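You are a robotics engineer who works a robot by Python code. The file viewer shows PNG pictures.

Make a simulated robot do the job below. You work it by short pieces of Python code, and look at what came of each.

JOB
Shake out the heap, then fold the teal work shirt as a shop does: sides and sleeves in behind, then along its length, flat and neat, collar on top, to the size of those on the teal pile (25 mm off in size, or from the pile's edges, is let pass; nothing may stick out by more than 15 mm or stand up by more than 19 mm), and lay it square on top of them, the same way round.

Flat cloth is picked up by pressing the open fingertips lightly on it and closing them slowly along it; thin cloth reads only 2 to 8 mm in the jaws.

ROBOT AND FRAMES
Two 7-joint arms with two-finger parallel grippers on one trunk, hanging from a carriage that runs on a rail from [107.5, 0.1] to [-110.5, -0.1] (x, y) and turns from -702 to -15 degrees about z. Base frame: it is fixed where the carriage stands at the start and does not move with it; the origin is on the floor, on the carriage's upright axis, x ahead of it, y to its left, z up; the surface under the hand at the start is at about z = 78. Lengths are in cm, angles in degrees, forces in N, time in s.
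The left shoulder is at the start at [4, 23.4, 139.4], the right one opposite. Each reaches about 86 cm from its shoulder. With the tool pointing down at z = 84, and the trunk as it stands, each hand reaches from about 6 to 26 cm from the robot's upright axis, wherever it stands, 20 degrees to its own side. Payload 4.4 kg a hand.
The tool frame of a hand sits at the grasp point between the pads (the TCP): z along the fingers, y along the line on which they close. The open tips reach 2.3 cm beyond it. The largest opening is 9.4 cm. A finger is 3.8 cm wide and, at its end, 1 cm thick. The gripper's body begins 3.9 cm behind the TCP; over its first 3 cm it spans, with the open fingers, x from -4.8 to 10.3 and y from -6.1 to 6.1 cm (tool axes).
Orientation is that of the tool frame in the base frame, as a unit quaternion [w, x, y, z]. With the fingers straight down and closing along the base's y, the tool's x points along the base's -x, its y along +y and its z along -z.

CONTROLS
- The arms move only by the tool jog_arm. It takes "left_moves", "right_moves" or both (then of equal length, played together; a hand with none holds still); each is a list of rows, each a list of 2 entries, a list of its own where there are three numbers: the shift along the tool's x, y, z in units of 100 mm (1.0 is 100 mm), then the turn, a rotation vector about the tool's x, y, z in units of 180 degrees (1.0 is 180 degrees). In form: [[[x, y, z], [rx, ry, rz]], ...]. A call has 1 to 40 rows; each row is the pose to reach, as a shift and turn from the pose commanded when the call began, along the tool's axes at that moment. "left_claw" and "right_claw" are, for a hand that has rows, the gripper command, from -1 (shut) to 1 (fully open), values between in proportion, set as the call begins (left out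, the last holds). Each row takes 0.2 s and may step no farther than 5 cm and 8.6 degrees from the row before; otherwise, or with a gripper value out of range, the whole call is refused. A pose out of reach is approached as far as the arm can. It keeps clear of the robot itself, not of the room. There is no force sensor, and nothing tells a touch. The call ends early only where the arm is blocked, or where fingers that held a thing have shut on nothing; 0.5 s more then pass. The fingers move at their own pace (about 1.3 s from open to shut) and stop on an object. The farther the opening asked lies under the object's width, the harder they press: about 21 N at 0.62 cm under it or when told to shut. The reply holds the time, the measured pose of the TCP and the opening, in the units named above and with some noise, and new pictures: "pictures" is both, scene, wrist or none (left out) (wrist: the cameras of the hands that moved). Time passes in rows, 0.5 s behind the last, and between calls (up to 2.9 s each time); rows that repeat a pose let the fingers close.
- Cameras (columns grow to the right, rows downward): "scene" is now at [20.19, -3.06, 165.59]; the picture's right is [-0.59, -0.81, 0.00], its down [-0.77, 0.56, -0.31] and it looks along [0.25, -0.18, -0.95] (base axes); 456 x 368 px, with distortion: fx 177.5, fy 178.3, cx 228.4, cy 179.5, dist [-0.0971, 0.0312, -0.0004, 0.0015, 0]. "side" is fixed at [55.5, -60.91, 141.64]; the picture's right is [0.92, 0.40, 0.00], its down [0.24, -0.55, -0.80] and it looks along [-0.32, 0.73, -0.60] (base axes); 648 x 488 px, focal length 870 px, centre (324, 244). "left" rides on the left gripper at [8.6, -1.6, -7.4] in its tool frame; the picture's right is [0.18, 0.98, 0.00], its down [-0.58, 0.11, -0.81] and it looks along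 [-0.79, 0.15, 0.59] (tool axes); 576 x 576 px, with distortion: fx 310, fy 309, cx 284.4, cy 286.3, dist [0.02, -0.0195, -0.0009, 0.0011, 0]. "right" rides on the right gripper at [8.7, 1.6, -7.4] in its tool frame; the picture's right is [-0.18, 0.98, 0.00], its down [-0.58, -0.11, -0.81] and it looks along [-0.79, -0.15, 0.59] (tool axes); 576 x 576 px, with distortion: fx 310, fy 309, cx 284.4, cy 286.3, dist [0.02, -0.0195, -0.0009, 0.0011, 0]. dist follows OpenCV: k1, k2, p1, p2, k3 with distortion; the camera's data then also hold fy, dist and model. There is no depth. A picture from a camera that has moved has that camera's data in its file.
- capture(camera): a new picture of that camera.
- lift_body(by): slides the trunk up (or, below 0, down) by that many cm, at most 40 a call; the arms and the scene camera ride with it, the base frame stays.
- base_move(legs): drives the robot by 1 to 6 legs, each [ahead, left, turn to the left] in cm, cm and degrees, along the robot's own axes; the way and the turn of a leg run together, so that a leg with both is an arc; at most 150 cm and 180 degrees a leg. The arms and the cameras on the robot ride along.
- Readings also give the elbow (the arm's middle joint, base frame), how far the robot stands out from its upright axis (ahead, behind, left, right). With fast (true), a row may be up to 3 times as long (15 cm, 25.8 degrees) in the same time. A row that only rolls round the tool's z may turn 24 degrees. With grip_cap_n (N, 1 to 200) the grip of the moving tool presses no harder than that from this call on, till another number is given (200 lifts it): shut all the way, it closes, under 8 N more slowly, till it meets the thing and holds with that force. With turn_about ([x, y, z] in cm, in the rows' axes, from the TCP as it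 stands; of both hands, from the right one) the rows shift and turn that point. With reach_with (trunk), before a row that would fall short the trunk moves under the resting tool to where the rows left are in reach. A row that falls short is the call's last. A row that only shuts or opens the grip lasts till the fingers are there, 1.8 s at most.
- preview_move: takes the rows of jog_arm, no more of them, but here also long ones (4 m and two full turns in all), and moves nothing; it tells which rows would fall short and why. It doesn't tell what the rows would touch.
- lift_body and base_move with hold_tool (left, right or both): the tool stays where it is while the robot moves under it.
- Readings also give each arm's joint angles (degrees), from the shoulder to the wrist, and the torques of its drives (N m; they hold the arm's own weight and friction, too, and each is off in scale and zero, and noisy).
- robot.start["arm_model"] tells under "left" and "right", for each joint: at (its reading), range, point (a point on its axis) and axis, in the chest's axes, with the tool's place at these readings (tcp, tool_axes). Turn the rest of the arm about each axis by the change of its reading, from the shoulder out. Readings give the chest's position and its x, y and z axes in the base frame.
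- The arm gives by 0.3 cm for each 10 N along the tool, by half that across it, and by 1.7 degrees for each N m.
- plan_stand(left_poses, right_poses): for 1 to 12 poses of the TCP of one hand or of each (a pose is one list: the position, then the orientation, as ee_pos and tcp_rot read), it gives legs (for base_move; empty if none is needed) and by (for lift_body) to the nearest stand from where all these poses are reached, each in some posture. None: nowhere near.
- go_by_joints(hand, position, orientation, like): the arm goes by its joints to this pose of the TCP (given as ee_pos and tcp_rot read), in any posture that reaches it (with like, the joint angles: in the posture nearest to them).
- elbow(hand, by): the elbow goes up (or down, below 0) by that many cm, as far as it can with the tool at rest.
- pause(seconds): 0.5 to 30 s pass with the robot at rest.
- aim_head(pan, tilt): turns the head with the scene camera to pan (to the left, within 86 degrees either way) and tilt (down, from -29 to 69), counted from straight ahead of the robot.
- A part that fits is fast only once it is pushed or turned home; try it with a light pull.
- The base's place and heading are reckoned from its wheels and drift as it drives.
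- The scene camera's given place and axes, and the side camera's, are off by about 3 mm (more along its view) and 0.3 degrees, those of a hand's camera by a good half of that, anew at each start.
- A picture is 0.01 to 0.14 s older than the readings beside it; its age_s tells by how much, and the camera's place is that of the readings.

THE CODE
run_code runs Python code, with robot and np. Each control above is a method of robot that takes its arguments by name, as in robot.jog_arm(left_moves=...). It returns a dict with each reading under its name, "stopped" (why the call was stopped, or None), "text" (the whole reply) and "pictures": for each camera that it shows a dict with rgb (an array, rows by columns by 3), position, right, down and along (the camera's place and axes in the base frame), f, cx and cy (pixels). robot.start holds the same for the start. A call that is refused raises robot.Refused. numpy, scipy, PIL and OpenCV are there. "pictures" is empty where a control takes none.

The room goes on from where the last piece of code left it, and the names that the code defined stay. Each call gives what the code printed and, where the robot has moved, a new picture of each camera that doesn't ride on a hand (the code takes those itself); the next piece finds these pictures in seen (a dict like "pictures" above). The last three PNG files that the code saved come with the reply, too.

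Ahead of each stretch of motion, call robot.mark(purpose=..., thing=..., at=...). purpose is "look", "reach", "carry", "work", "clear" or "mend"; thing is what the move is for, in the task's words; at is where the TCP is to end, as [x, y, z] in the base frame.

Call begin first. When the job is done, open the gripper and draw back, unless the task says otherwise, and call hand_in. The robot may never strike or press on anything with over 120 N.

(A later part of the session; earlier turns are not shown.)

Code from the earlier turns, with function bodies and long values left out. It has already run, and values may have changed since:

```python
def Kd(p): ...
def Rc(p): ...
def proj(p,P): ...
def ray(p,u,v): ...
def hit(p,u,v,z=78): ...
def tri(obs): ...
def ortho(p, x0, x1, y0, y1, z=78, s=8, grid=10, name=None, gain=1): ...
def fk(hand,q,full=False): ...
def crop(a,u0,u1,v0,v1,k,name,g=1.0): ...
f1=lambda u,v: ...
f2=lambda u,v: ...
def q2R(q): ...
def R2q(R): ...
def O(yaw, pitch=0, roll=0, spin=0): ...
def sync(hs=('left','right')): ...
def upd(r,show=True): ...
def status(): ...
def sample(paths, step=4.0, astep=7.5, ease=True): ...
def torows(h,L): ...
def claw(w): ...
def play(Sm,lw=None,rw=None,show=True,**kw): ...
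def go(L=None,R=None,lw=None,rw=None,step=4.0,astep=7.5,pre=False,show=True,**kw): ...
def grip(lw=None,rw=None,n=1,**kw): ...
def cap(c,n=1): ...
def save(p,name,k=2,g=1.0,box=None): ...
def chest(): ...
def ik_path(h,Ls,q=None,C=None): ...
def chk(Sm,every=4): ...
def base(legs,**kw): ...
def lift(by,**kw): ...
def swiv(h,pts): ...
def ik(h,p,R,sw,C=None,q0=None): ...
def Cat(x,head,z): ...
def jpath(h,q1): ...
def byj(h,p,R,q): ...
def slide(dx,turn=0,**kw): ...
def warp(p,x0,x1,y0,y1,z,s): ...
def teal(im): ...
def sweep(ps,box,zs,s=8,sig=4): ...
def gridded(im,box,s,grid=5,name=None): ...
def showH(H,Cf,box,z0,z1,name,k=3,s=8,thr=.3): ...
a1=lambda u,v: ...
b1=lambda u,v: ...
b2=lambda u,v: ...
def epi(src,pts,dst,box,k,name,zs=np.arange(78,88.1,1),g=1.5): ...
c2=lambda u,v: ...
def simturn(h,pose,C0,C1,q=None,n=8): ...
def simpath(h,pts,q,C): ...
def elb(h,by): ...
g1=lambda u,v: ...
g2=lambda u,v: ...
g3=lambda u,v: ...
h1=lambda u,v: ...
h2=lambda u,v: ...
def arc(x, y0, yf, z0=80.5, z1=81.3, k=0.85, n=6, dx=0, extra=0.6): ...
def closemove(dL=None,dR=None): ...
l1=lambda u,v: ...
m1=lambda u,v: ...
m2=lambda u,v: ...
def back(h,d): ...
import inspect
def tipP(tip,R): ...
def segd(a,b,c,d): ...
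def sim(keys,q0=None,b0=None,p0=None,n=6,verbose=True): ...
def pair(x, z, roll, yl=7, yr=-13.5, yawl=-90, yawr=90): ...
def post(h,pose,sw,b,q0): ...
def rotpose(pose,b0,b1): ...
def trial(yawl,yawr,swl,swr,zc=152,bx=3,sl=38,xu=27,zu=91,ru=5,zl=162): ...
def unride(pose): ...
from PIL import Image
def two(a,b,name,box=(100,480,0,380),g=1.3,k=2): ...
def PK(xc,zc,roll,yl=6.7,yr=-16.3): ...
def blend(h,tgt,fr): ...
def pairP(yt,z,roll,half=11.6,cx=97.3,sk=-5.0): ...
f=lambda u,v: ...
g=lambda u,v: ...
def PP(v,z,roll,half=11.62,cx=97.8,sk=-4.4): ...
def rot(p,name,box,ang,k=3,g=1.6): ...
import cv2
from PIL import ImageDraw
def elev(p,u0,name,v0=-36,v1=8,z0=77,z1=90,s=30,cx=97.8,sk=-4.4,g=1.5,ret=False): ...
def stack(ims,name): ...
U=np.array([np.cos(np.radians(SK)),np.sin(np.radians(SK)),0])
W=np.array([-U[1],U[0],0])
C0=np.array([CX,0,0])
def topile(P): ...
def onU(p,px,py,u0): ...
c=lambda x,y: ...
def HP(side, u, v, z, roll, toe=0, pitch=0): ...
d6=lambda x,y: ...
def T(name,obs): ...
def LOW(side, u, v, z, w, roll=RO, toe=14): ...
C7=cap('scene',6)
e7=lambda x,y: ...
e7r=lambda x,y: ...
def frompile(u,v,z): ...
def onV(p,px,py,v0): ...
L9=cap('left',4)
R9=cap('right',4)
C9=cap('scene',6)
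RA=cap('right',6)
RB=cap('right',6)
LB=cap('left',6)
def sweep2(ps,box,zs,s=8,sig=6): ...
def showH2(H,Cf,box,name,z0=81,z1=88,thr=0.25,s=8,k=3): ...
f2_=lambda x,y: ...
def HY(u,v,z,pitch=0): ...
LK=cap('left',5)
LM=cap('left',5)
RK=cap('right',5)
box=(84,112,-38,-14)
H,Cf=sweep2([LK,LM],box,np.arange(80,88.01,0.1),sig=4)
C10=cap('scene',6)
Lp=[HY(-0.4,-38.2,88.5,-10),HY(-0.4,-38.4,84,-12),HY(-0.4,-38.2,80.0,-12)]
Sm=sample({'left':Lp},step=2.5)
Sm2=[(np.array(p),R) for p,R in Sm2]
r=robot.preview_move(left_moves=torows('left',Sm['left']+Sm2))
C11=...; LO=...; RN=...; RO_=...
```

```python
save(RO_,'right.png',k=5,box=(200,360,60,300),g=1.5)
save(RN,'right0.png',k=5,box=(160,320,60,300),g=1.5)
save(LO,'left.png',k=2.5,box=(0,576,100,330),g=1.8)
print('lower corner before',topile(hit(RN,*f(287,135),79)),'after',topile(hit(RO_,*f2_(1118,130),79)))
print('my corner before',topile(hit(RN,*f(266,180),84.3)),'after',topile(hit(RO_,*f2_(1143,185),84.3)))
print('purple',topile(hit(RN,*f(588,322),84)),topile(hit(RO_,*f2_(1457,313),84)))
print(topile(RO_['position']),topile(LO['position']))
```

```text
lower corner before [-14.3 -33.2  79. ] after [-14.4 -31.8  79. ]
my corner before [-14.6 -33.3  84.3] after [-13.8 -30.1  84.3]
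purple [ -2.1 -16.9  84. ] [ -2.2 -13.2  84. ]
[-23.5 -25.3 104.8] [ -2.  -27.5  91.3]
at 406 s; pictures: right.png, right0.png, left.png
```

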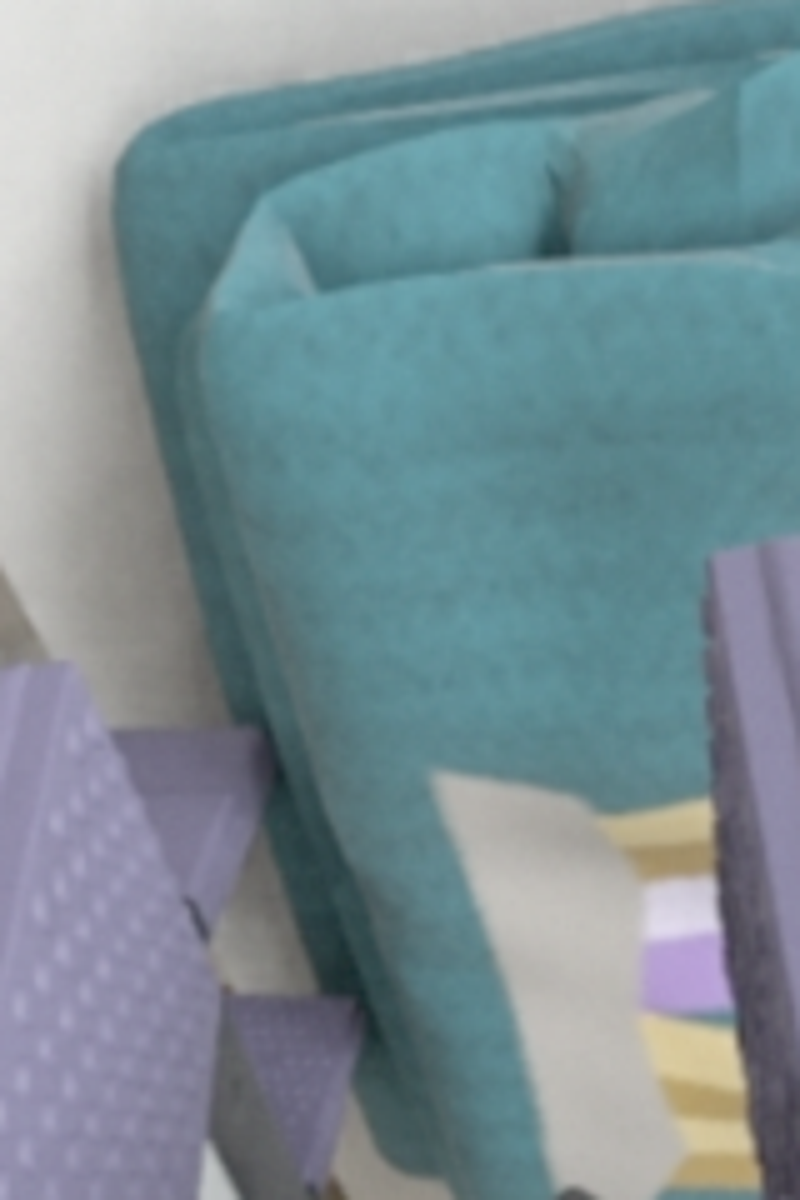

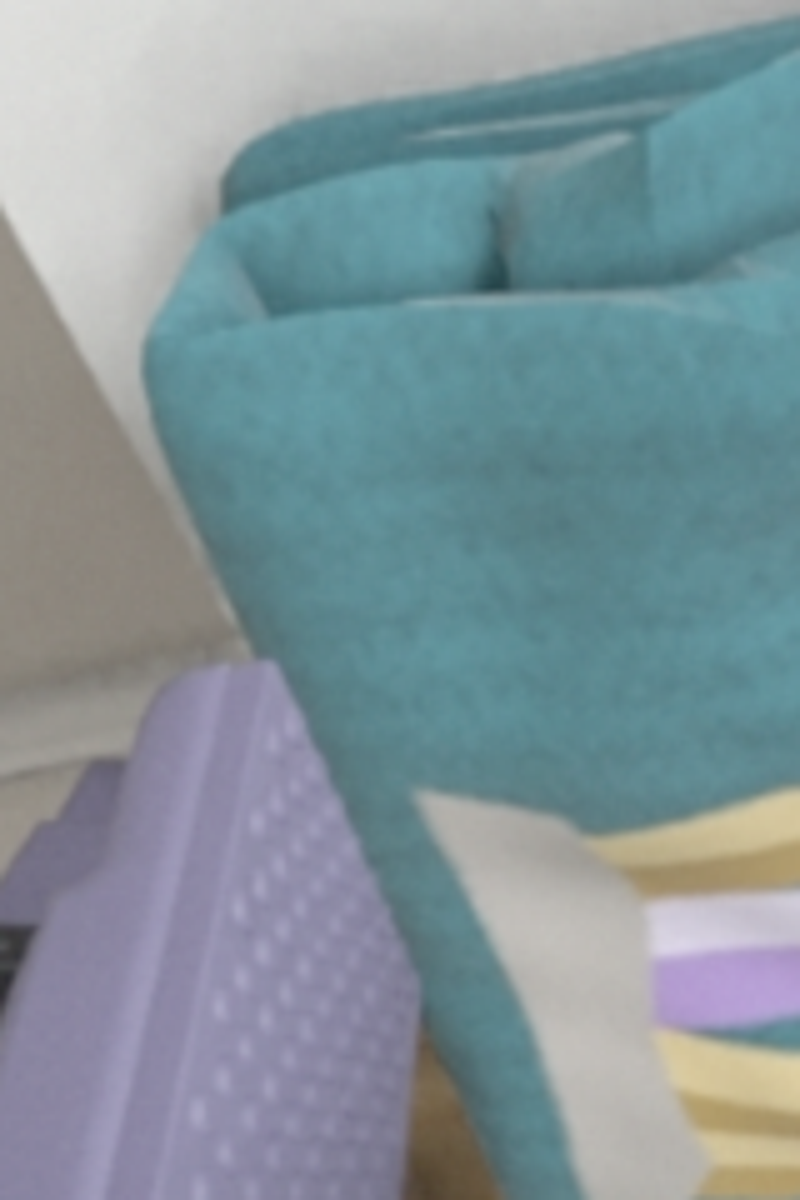

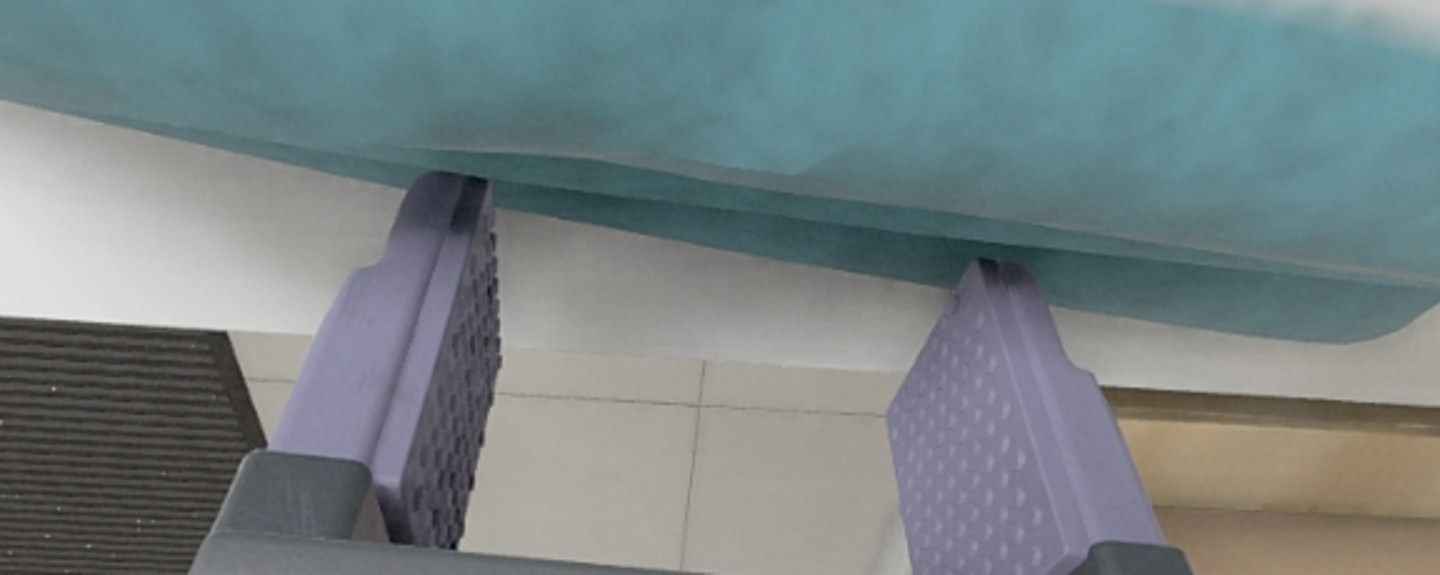

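```python
k=lambda x,y:(x/2.5,100+y/2.5)
print('lower end',[topile(hit(LO,*k(*q),79.0)).tolist() for q in ((200,143),(700,245),(1060,310),(1350,343))])
print('top end',[topile(hit(LO,*k(*q),80.8)).tolist() for q in ((380,160),(700,205),(1060,252),(1400,292))])
print('my end',[topile(hit(LO,*k(*q),83.2)).tolist() for q in ((0,98),(420,148),(800,178),(1060,222),(1400,278))])
robot.mark(purpose='clear',thing='teal pile',at=[100,-42,100])
Lp=[HY(-0.4,-36.8,80.6,-12),HY(0,-38,87,-12),HY(1,-38,97,-20)]
Sm=sample({'left':Lp},step=3);chk(Sm)
r=robot.preview_move(left_moves=torows('left',Sm['left']));print(r['text'][:300])
play(Sm)
LP=cap('left',6);RP=cap('right',6)
two(LP,RP,'after.png',box=(0,576,0,360),k=1.4,g=1.3)
```

```text
lower end [[-8.4, -33.0, 79.0], [-0.6, -33.4, 79.0], [6.2, -33.6, 79.0], [12.2, -33.5, 79.0]]
top end [[-5.2, -32.0, 80.8], [-0.9, -32.0, 80.8], [4.5, -31.8, 80.8], [10.3, -31.6, 80.8]]
my end [[-8.0, -31.0, 83.2], [-4.1, -30.8, 83.2], [-0.2, -30.5, 83.2], [2.8, -30.5, 83.2], [7.3, -30.5, 83.2]]
left max elbow y -14.1 max err 0.04 end q [  10.   -7.  -18.   80.    3. -110.   20.] elbow [108.3 -14.3 116.9]
every row is in reach
t 407.8 stopped None base [90.78, -0.12, -94.0] chest z 152.97 out [50.0, 9.0, 30.0, 46.0]
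  left [95.86, -38.62, 99.15] cmd [ 95.8 -38.7  99.2] z [ 0.03  0.33 -0.94] x [0.08 0.94 0.33] w 6.99 elb [108.2, -14.1, 116.9] q [9.3, -7.1, -18.0, 80.1, 2.6, -109.8, 19.3]
  right [80.78, -25.67, 97.29] cmd [ 80.8 -25.8  97.3] z [-0.01 -0.   -1.  ] x [-1.    0.07  0.01] w 4.45 elb [50.7, -21.8, 125.5] q [37.7, 29.1, -100.5, 105.0, 33.6, -73.4, 0.3]
at 408 s; pictures: scene, side, after.png
```

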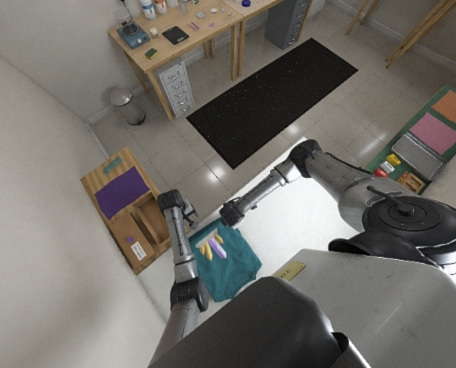

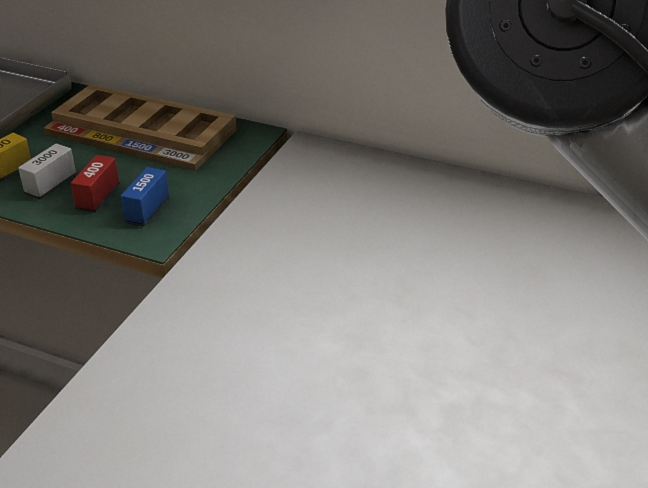

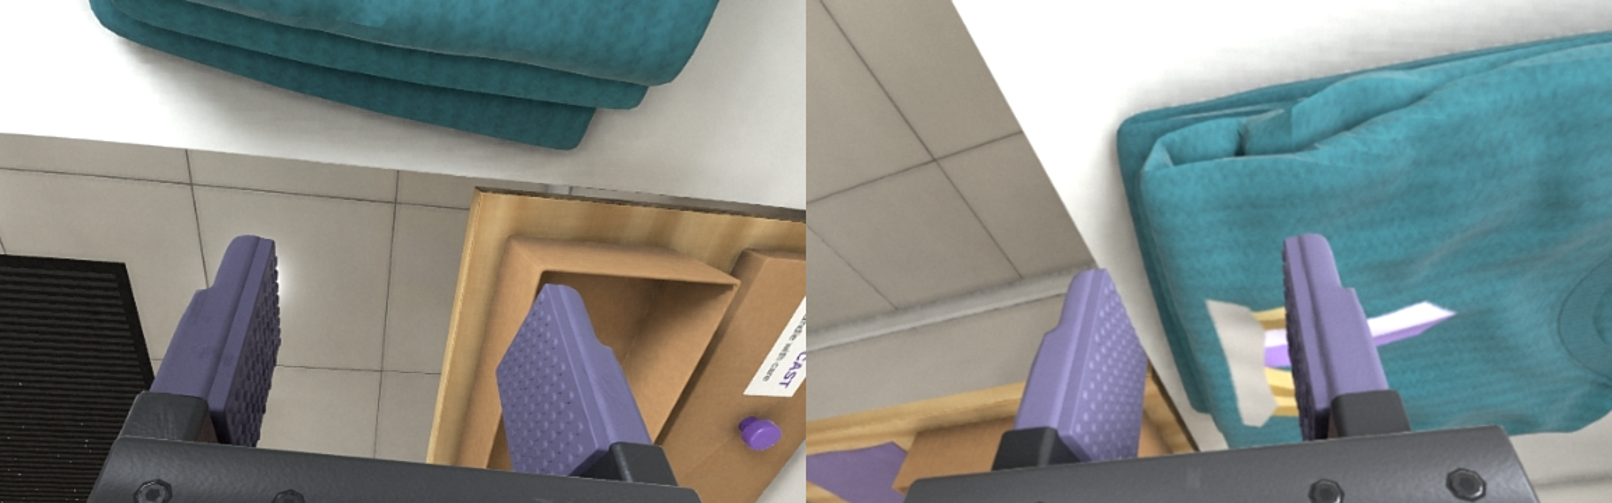

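```python
save(L9,'left.png',k=5,box=(150,350,90,310),g=1.8);save(R9,'right.png',k=5,box=(230,430,90,310),g=1.6)
im=[]
for p,b in ((RA,(330,450,10,260)),(RB,(450,576,0,250))):
    a=np.clip(p['rgb'][b[2]:b[3],b[0]:b[1]]*1.5,0,255).astype(np.uint8);im.append(a)
a=np.hstack(im);Image.fromarray(a).resize((a.shape[1]*5,a.shape[0]*5),Image.BICUBIC).save('after.png')
```

```text
at 408 s; pictures: left.png, right.png, after.png
```

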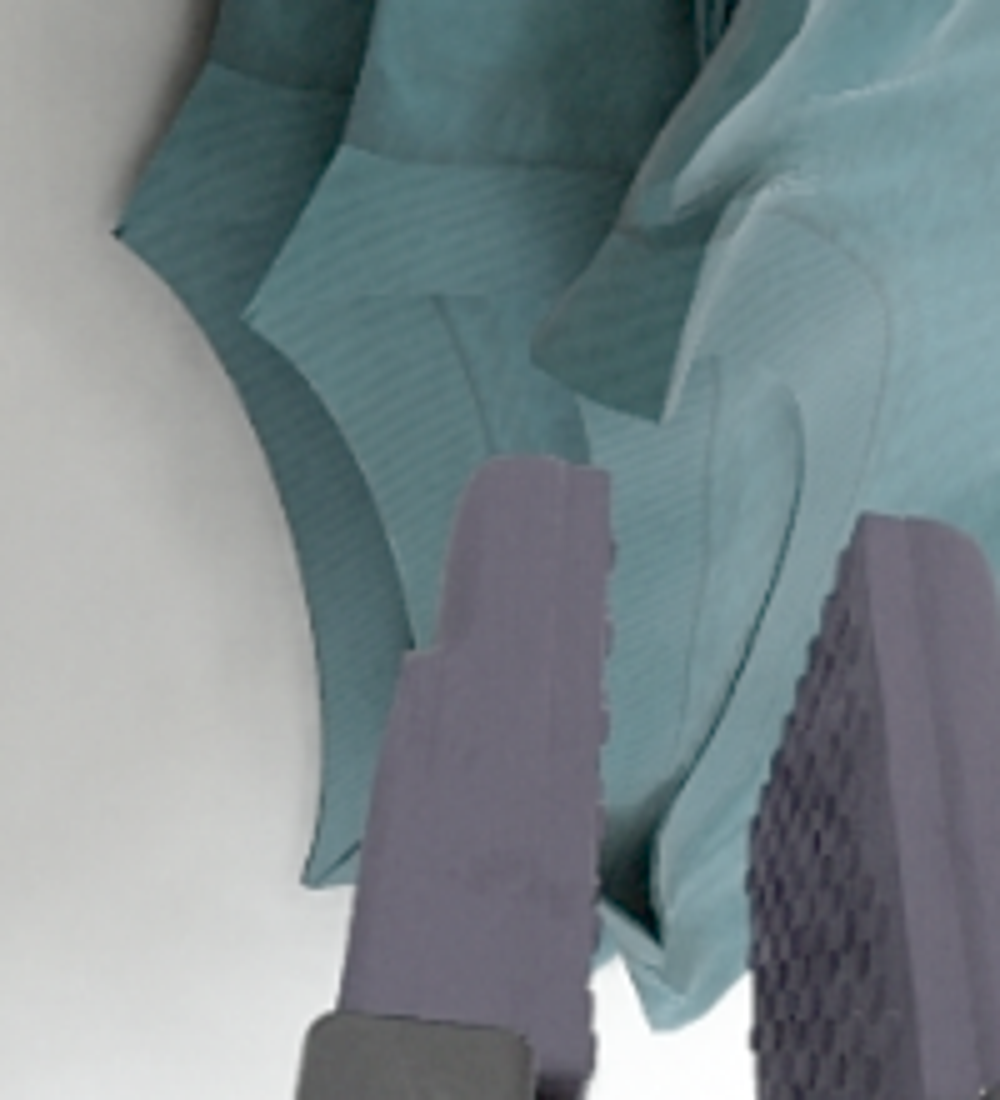

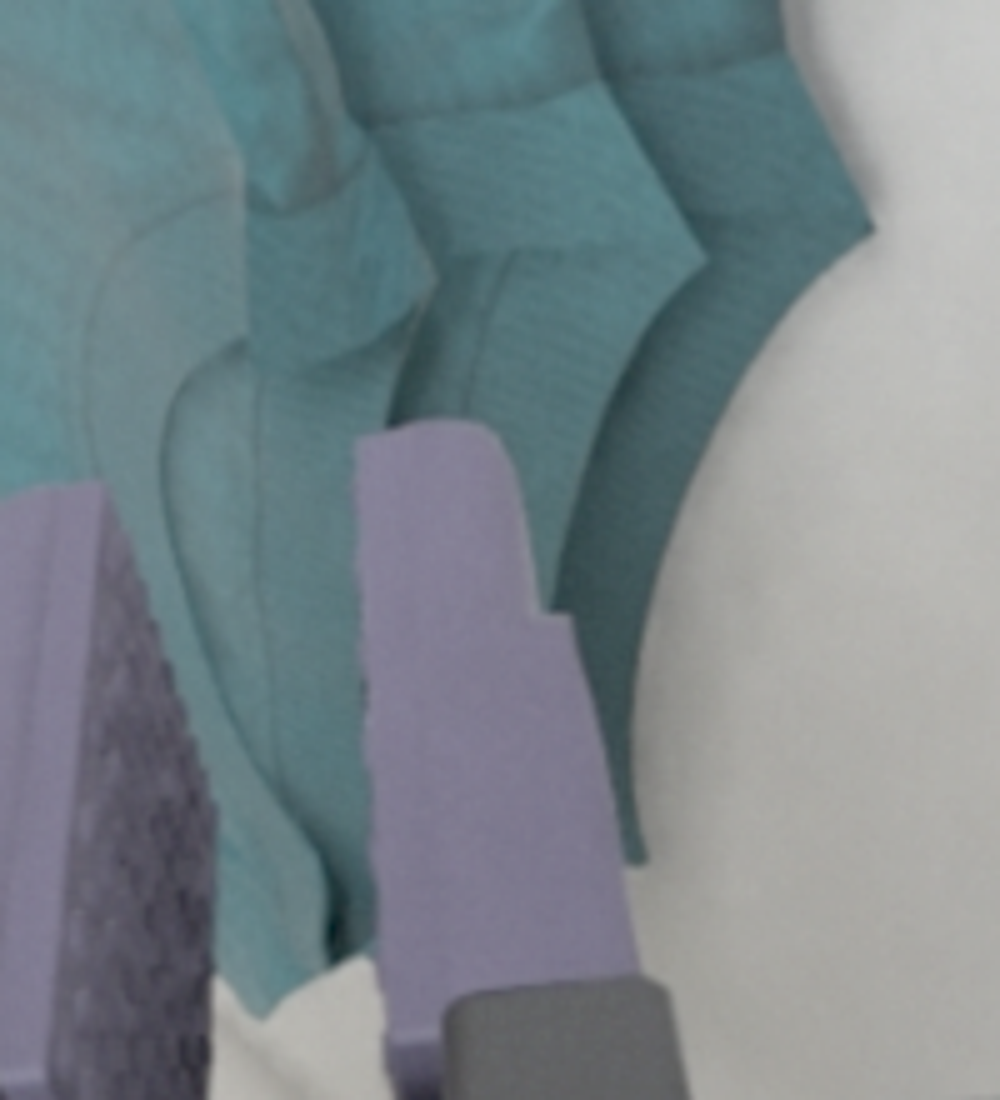

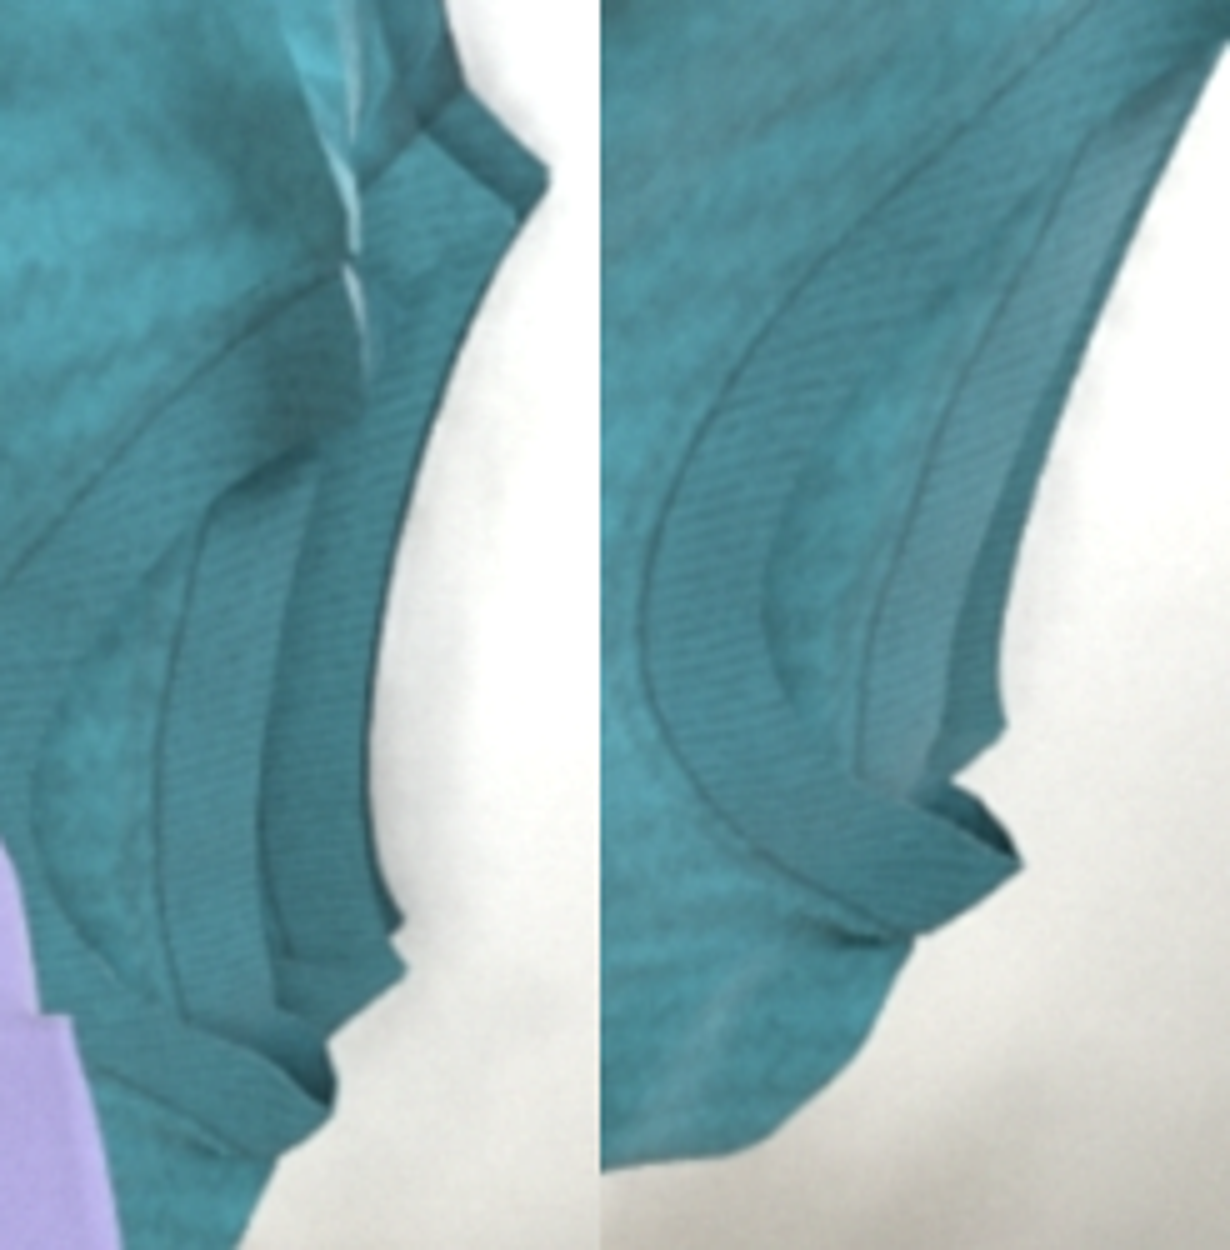

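```python
status()
ps={c:cap(c,'n_'+c) for c in ['scene','side','left','right']}
import inspect
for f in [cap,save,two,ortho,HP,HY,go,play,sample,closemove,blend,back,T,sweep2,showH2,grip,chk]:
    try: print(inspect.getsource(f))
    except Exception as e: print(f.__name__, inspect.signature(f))
```

```text
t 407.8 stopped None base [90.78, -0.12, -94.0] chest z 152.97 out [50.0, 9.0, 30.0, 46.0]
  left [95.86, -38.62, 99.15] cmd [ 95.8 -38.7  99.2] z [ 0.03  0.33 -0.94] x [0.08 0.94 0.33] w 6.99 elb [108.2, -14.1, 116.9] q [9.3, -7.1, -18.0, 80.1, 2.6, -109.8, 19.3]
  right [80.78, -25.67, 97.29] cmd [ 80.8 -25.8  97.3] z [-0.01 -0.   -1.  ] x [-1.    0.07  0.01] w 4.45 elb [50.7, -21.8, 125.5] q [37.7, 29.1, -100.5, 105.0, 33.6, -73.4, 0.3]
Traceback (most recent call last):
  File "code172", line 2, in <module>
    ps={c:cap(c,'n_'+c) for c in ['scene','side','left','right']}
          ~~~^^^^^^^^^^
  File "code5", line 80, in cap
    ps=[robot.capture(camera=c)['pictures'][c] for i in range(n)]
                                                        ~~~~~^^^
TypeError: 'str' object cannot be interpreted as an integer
at 408 s; pictures: none, as the robot has not moved
```

```python
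import inspect
ps={c:cap(c,4) for c in ['scene','side','left','right']}
save(ps['side'],'a.png',2,1.0,None) if False else None
```

```text
at 408 s; pictures: none, as the robot has not moved
```

```python
Image.fromarray(ps['side']['rgb']).resize((1296,976),Image.BICUBIC).save('a.png')
Image.fromarray(np.hstack([ps['left']['rgb'],ps['right']['rgb']])).save('b.png')
Image.fromarray(ps['scene']['rgb']).resize((1368,1104),Image.BICUBIC).save('c.png')
```

```text
at 408 s; pictures: a.png, b.png, c.png
```

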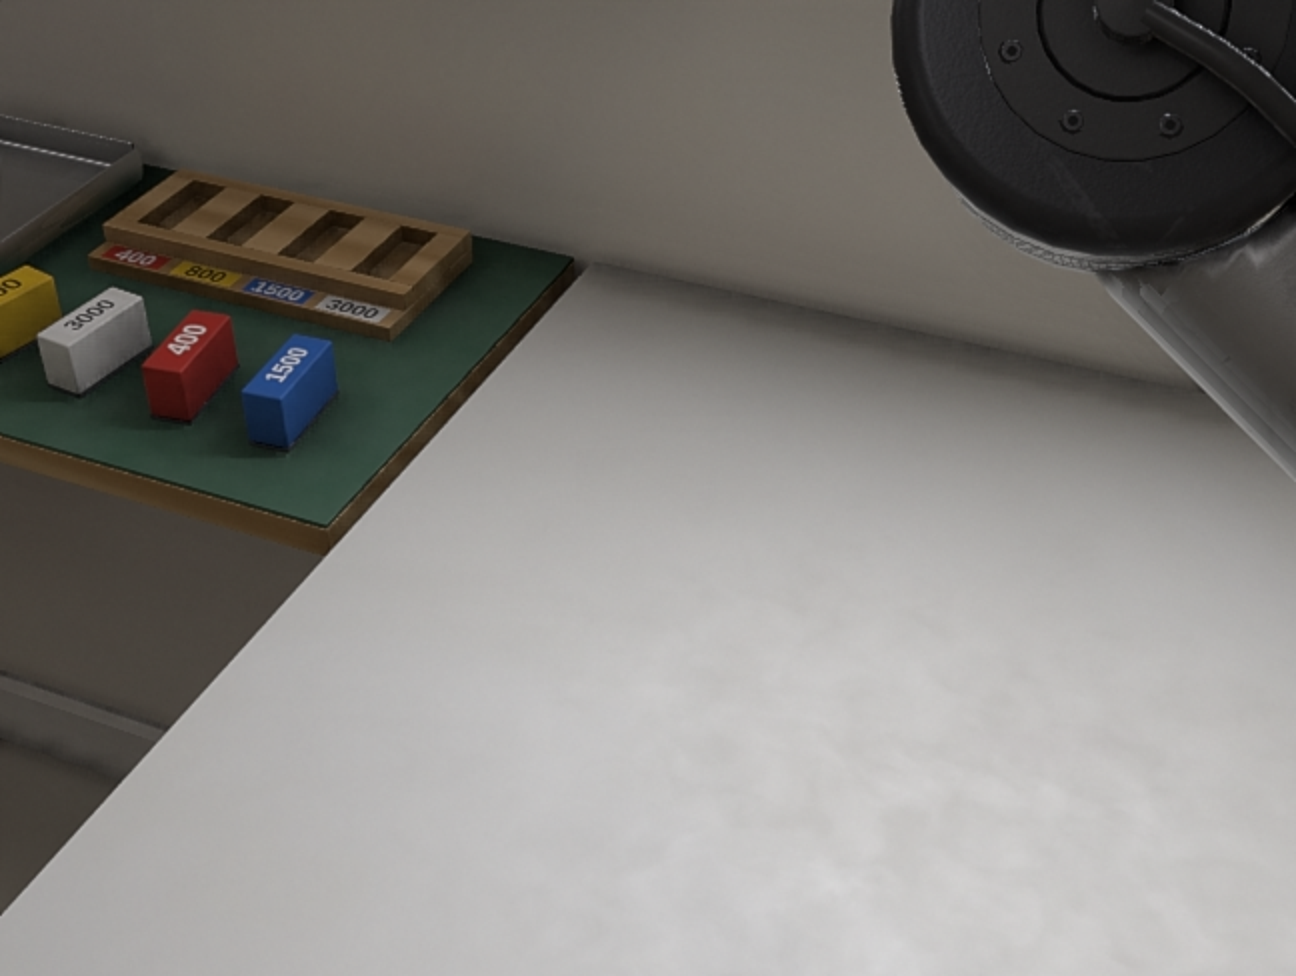

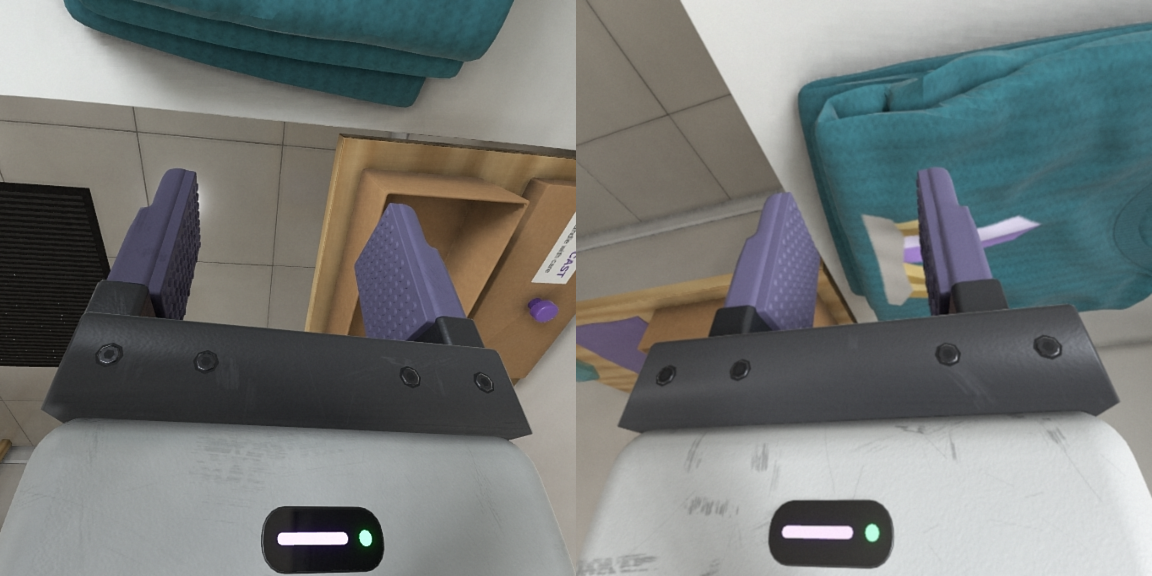

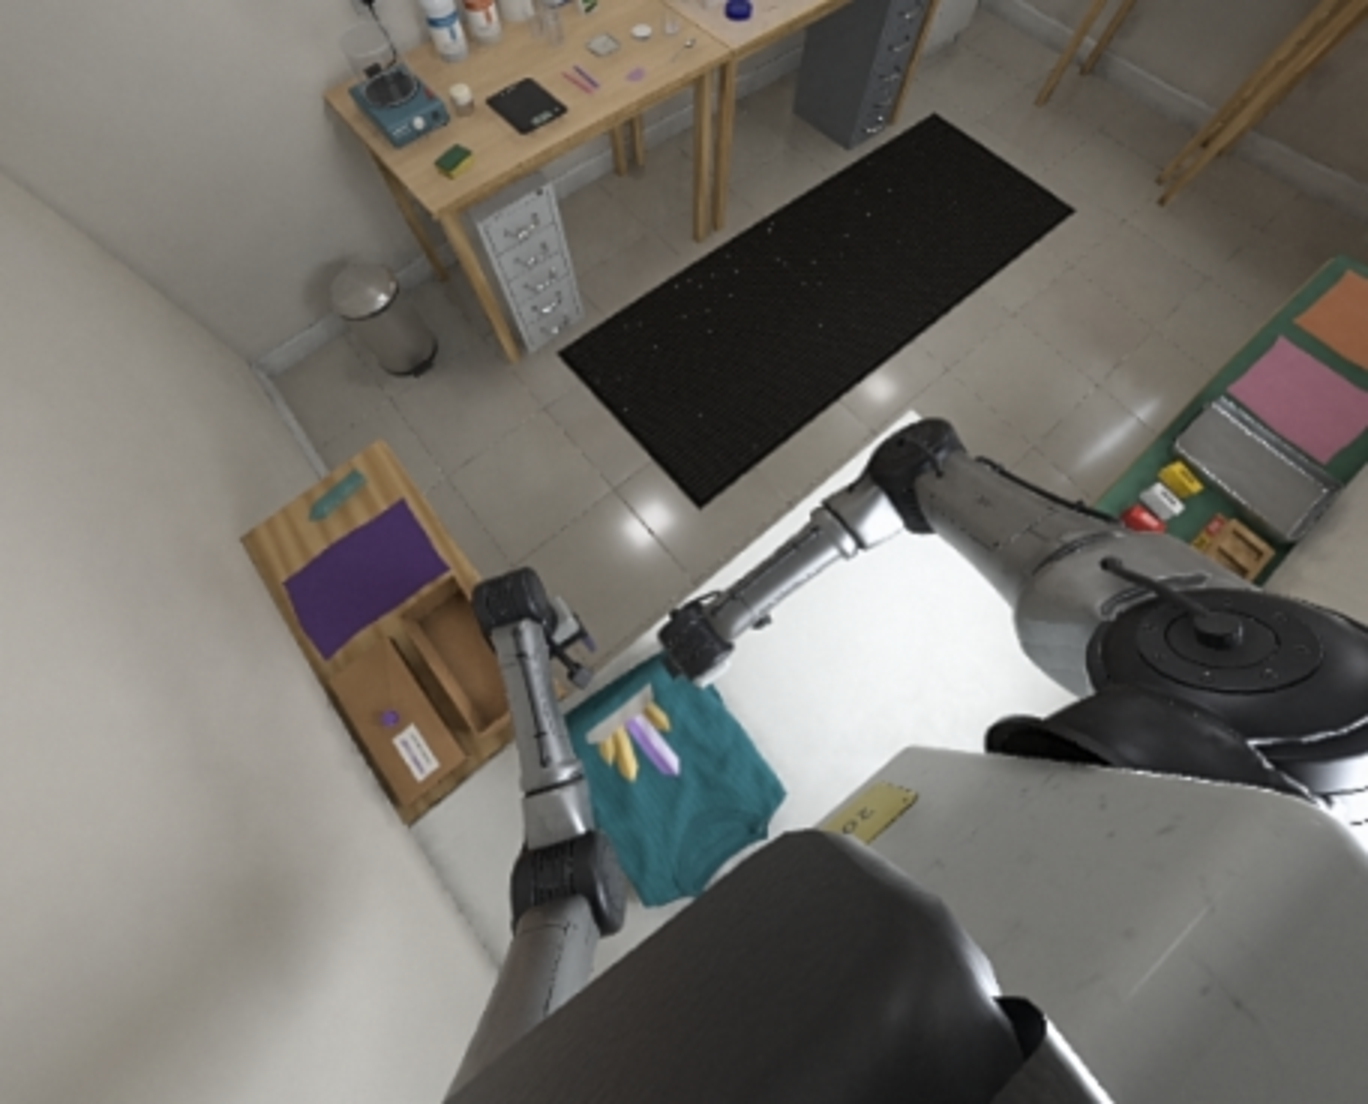

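```python
G=globals()
names=[k for k,v in G.items() if isinstance(v,dict) and 'rgb' in v]
for k in names[-40:]:
    p=G[k];print(k,p['rgb'].shape[:2],np.round(topile(np.array(p['position'])),1),np.round(p['along'],2))
print([k for k,v in G.items() if isinstance(v,(list,tuple)) and len(v) and isinstance(v[0],dict) and 'rgb' in v[0]])
print([k for k,v in G.items() if isinstance(v,dict) and len(v) and isinstance(next(iter(v.values())),dict) and 'rgb' in next(iter(v.values()))])
ortho(ps['scene'],78,118,-40,10,z=83.5,s=20,grid=5,name='a.png',gain=1.4)
save(ps['right'],'b.png',3,1.4,(200,576,0,330))
```

```text
PL3 (576, 576) [-34.9  12.8 122.3] [ 0.23 -0.8  -0.56]
PR3 (576, 576) [-32.  -27.5 122.4] [ 0.26  0.79 -0.56]
PL4 (576, 576) [  9.  -20.4 122.3] [-0.81 -0.17 -0.56]
PR4 (576, 576) [-31.5 -20.1 122.3] [ 0.77 -0.32 -0.55]
L5 (576, 576) [20.3 10.1 88.6] [-0.84 -0.51 -0.16]
R5 (576, 576) [-20.1  10.4  88.5] [ 0.73 -0.66 -0.16]
C5 (368, 456) [ -9.4 -20.7 182.2] [-0.2  -0.24 -0.95]
L6 (576, 576) [19.2  8.6 94.4] [-0.89 -0.28 -0.36]
R6 (576, 576) [-19.5   8.7  94.4] [ 0.84 -0.41 -0.35]
C7 (368, 456) [ -9.4 -20.7 179.2] [-0.2  -0.24 -0.95]
L7 (576, 576) [18.   6.7 86.9] [-0.94 -0.32 -0.13]
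R7 (576, 576) [-18.2   6.9  86.8] [ 0.88 -0.46 -0.14]
L8 (576, 576) [17.8  1.2 95.4] [-0.89 -0.17 -0.41]
R8 (576, 576) [-18.5   1.5  95.5] [ 0.86 -0.31 -0.41]
L9 (576, 576) [19.8  9.4 93.6] [-0.91 -0.3  -0.27]
R9 (576, 576) [-20.1   9.6  93.5] [ 0.86 -0.44 -0.26]
C9 (368, 456) [ -9.4 -20.7 179.2] [-0.2  -0.24 -0.95]
RA (576, 576) [-18.5  -6.4 109.6] [ 0.78 -0.26 -0.58]
RB (576, 576) [-15.4 -24.2 109.9] [ 0.78 -0.15 -0.61]
LB (576, 576) [19.7  9.4 93.6] [-0.91 -0.3  -0.27]
RC (576, 576) [-20.2 -24.8  99.8] [ 0.78 -0.21 -0.6 ]
RD (576, 576) [-20.2 -24.9  93.1] [ 0.78 -0.21 -0.6 ]
RE (576, 576) [-20.2 -24.8  99.8] [ 0.78 -0.21 -0.6 ]
RF (576, 576) [-20.2 -17.2  99.8] [ 0.78 -0.21 -0.6 ]
RG (576, 576) [-17.5 -18.3 100.9] [ 0.78 -0.21 -0.6 ]
RH (576, 576) [  2.5 -17.3 100.7] [ 0.78 -0.21 -0.6 ]
RI (576, 576) [  2.5 -25.3 100.2] [ 0.78 -0.21 -0.6 ]
RJ (576, 576) [-23.5 -25.3 104.8] [ 0.78 -0.21 -0.6 ]
LJ (576, 576) [  6.6 -19.7  98.8] [ 0.09 -0.8  -0.59]
LK (576, 576) [  5.4 -21.4 100.8] [ 0.09 -0.8  -0.59]
LM (576, 576) [ -1.6 -24.4 100.7] [ 0.09 -0.8  -0.59]
RK (576, 576) [-23.5 -25.3 104.8] [ 0.78 -0.21 -0.6 ]
C10 (368, 456) [ -9.4 -20.7 179.3] [-0.2  -0.24 -0.95]
LN (576, 576) [ -2.  -31.8  91.3] [ 0.1  -0.66 -0.74]
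RN (576, 576) [-23.5 -25.2 104.8] [ 0.78 -0.21 -0.6 ]
LO (576, 576) [ -2.  -27.5  91.3] [ 0.1  -0.66 -0.74]
RO_ (576, 576) [-23.5 -25.3 104.8] [ 0.78 -0.21 -0.6 ]
C11 (368, 456) [ -9.4 -20.7 179.2] [-0.2  -0.24 -0.95]
LP (576, 576) [ -0.6 -33.1 109.1] [ 0.11 -0.56 -0.82]
RP (576, 576) [-23.5 -25.2 104.8] [ 0.78 -0.21 -0.6 ]
[]
['seen', 'pics', 'ps']
at 408 s; pictures: a.png, b.png
```

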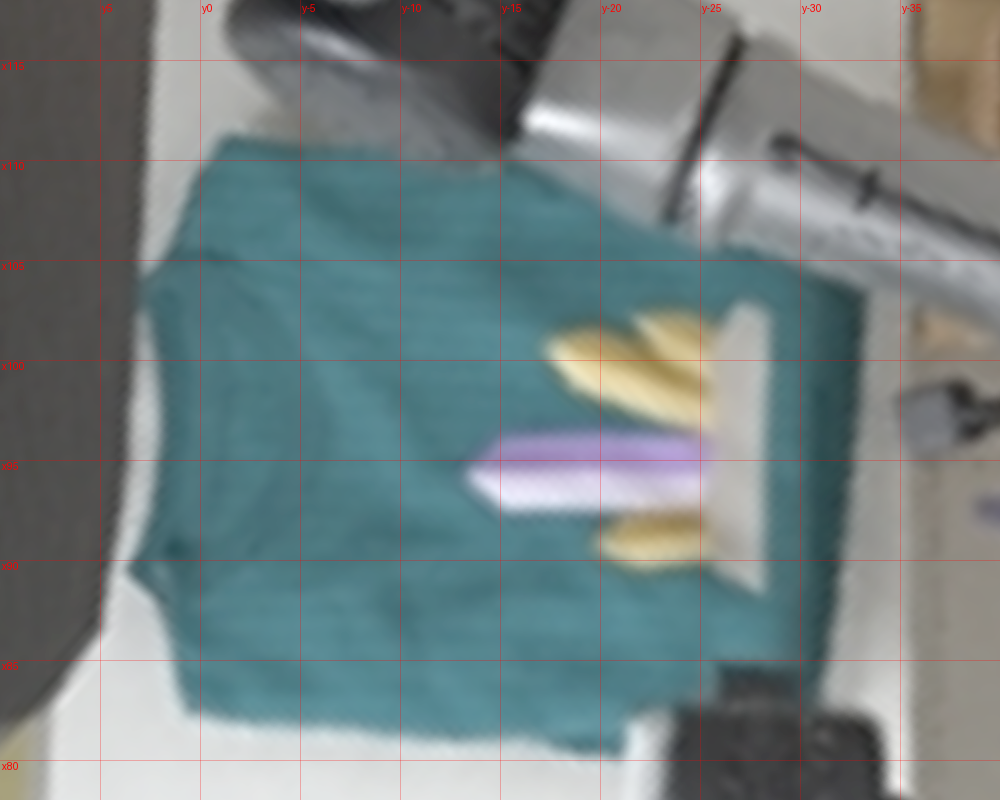

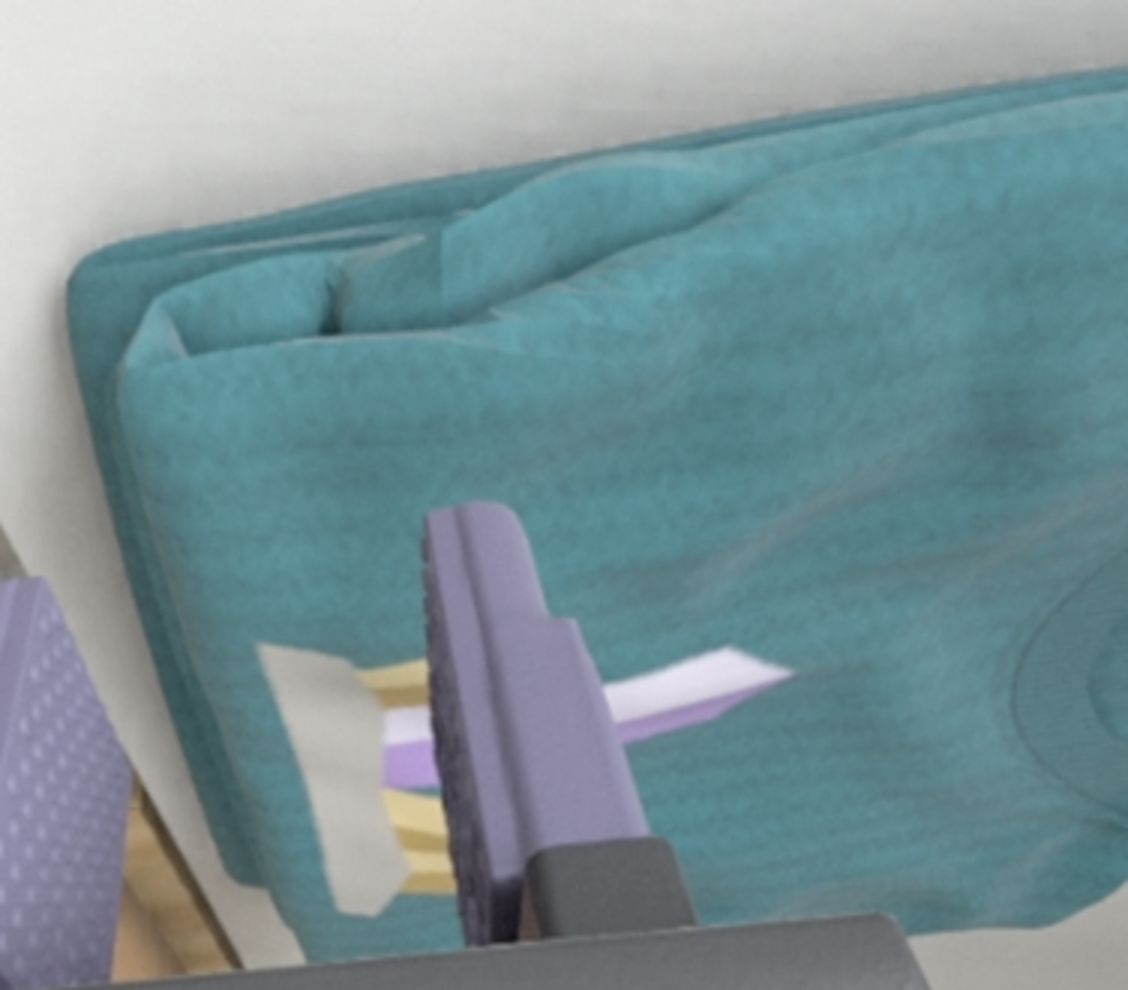

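```python
two(L9,R9,'a.png',(100,480,60,380),1.4,2)
two(RA,LB,'b.png',(100,560,0,380),1.4,1.6)
two(LO,LP,'c.png',(0,576,0,300),1.4,1.3)
```

```text
at 408 s; pictures: a.png, b.png, c.png
```

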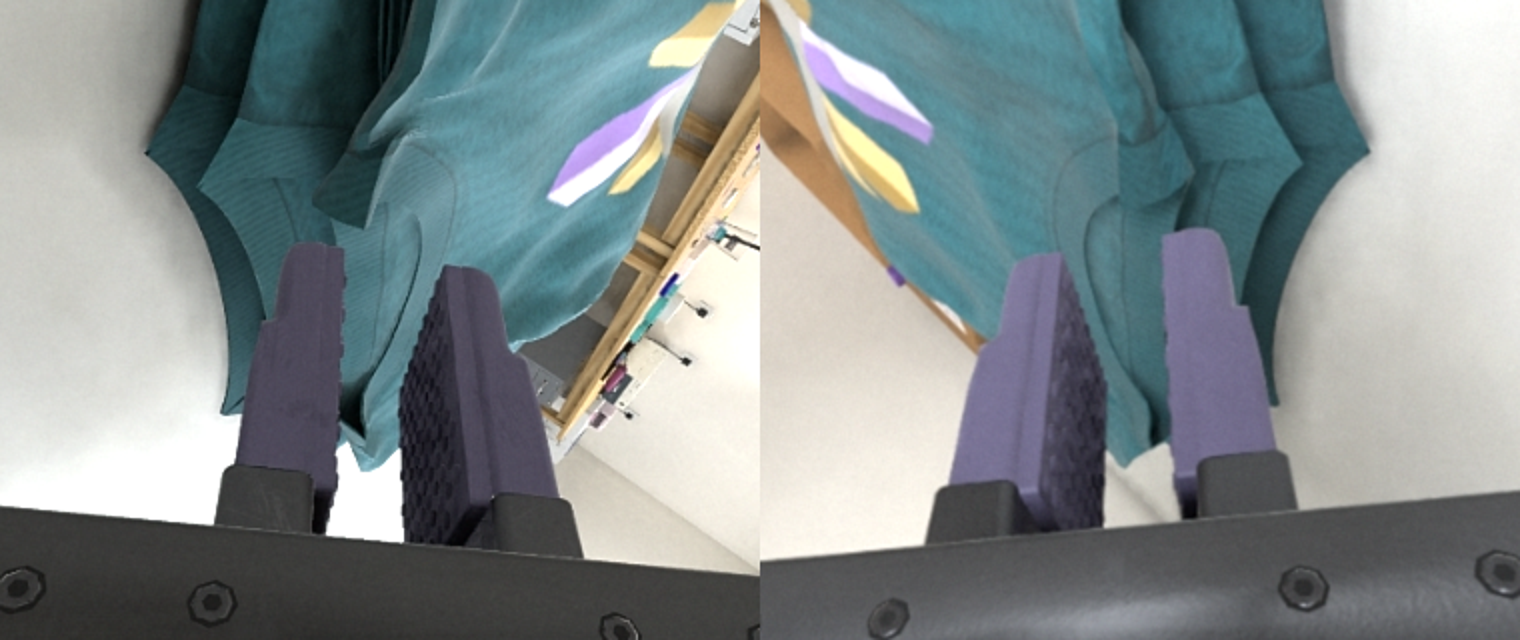

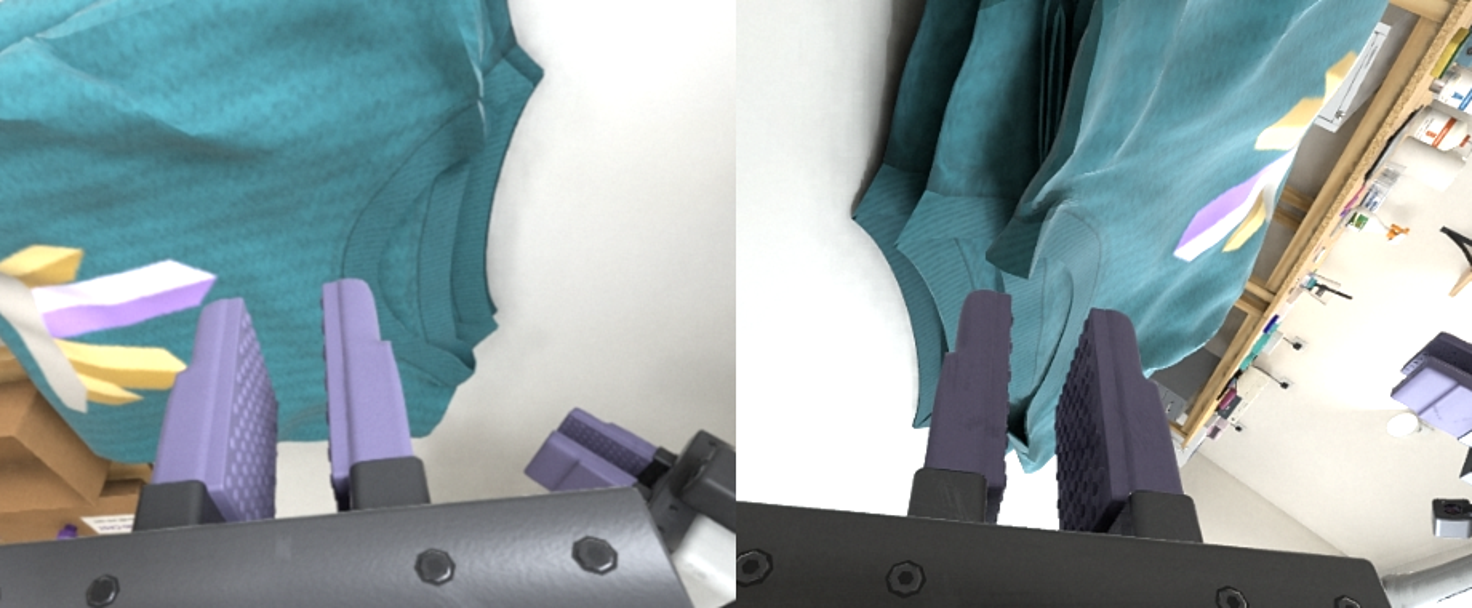

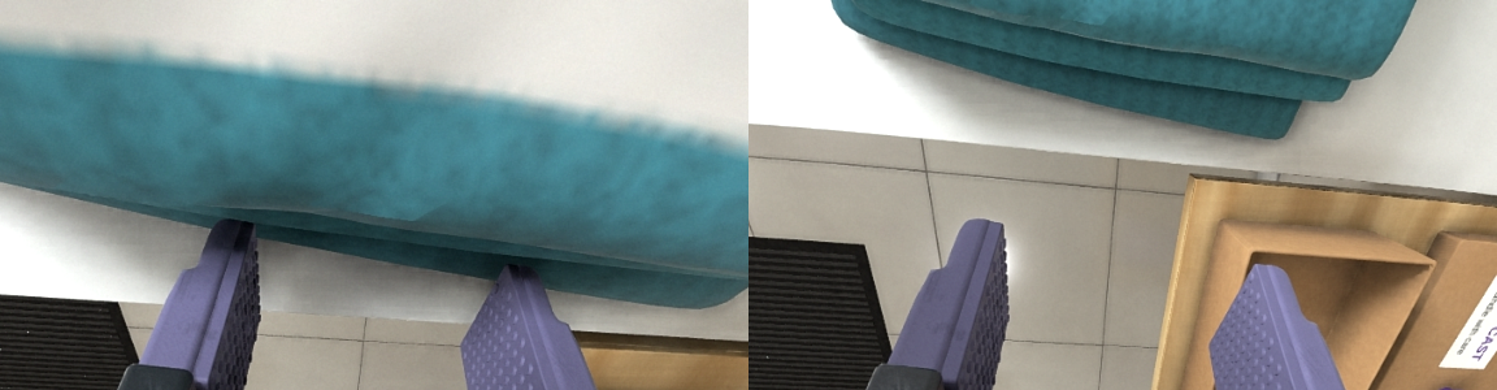

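```python
def orthoP(p,z,u0=-20,u1=20,v0=-38,v1=9,s=14,g=1.4,grid=5):
    # image: up = +u, left = +v
    us=u1-(np.arange(int((u1-u0)*s))+.5)/s; vs=v1-(np.arange(int((v1-v0)*s))+.5)/s
    Uu,Vv=np.meshgrid(us,vs,indexing='ij')
    P=C0+Uu[...,None]*U+Vv[...,None]*W+np.array([0,0,z])
    uv=np.nan_to_num(proj(p,P),nan=-10).astype(np.float32)
    im=cv2.remap(p['rgb'],uv[...,0],uv[...,1],cv2.INTER_CUBIC)
    I=Image.fromarray(np.clip(im*float(g),0,255).astype(np.uint8));D=ImageDraw.Draw(I,'RGBA')
    if grid:
        for u in np.arange(np.ceil(u0/grid)*grid,u1,grid): D.line([(0,(u1-u)*s),(I.width,(u1-u)*s)],fill=(255,0,0,70));D.text((2,(u1-u)*s),'u%g'%u,fill=(255,0,0,255))
        for v in np.arange(np.ceil(v0/grid)*grid,v1,grid): D.line([((v1-v)*s,0),((v1-v)*s,I.height)],fill=(255,0,0,70));D.text(((v1-v)*s+2,2),'v%g'%v,fill=(255,0,0,255))
    return I
def tile(ims,name,cols=2):
    w=max(i.width for i in ims);h=max(i.height for i in ims);rows=(len(ims)+cols-1)//cols
    O_=Image.new('RGB',(w*cols,h*rows))
    for k,i in enumerate(ims): O_.paste(i,((k%cols)*w,(k//cols)*h))
    O_.save(name)
tile([orthoP(p,84) for p in (C7,C9,C10,C11)],'a.png')
print(C0)
```

```text
[97.8  0.   0. ]
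at 408 s; pictures: a.png
```

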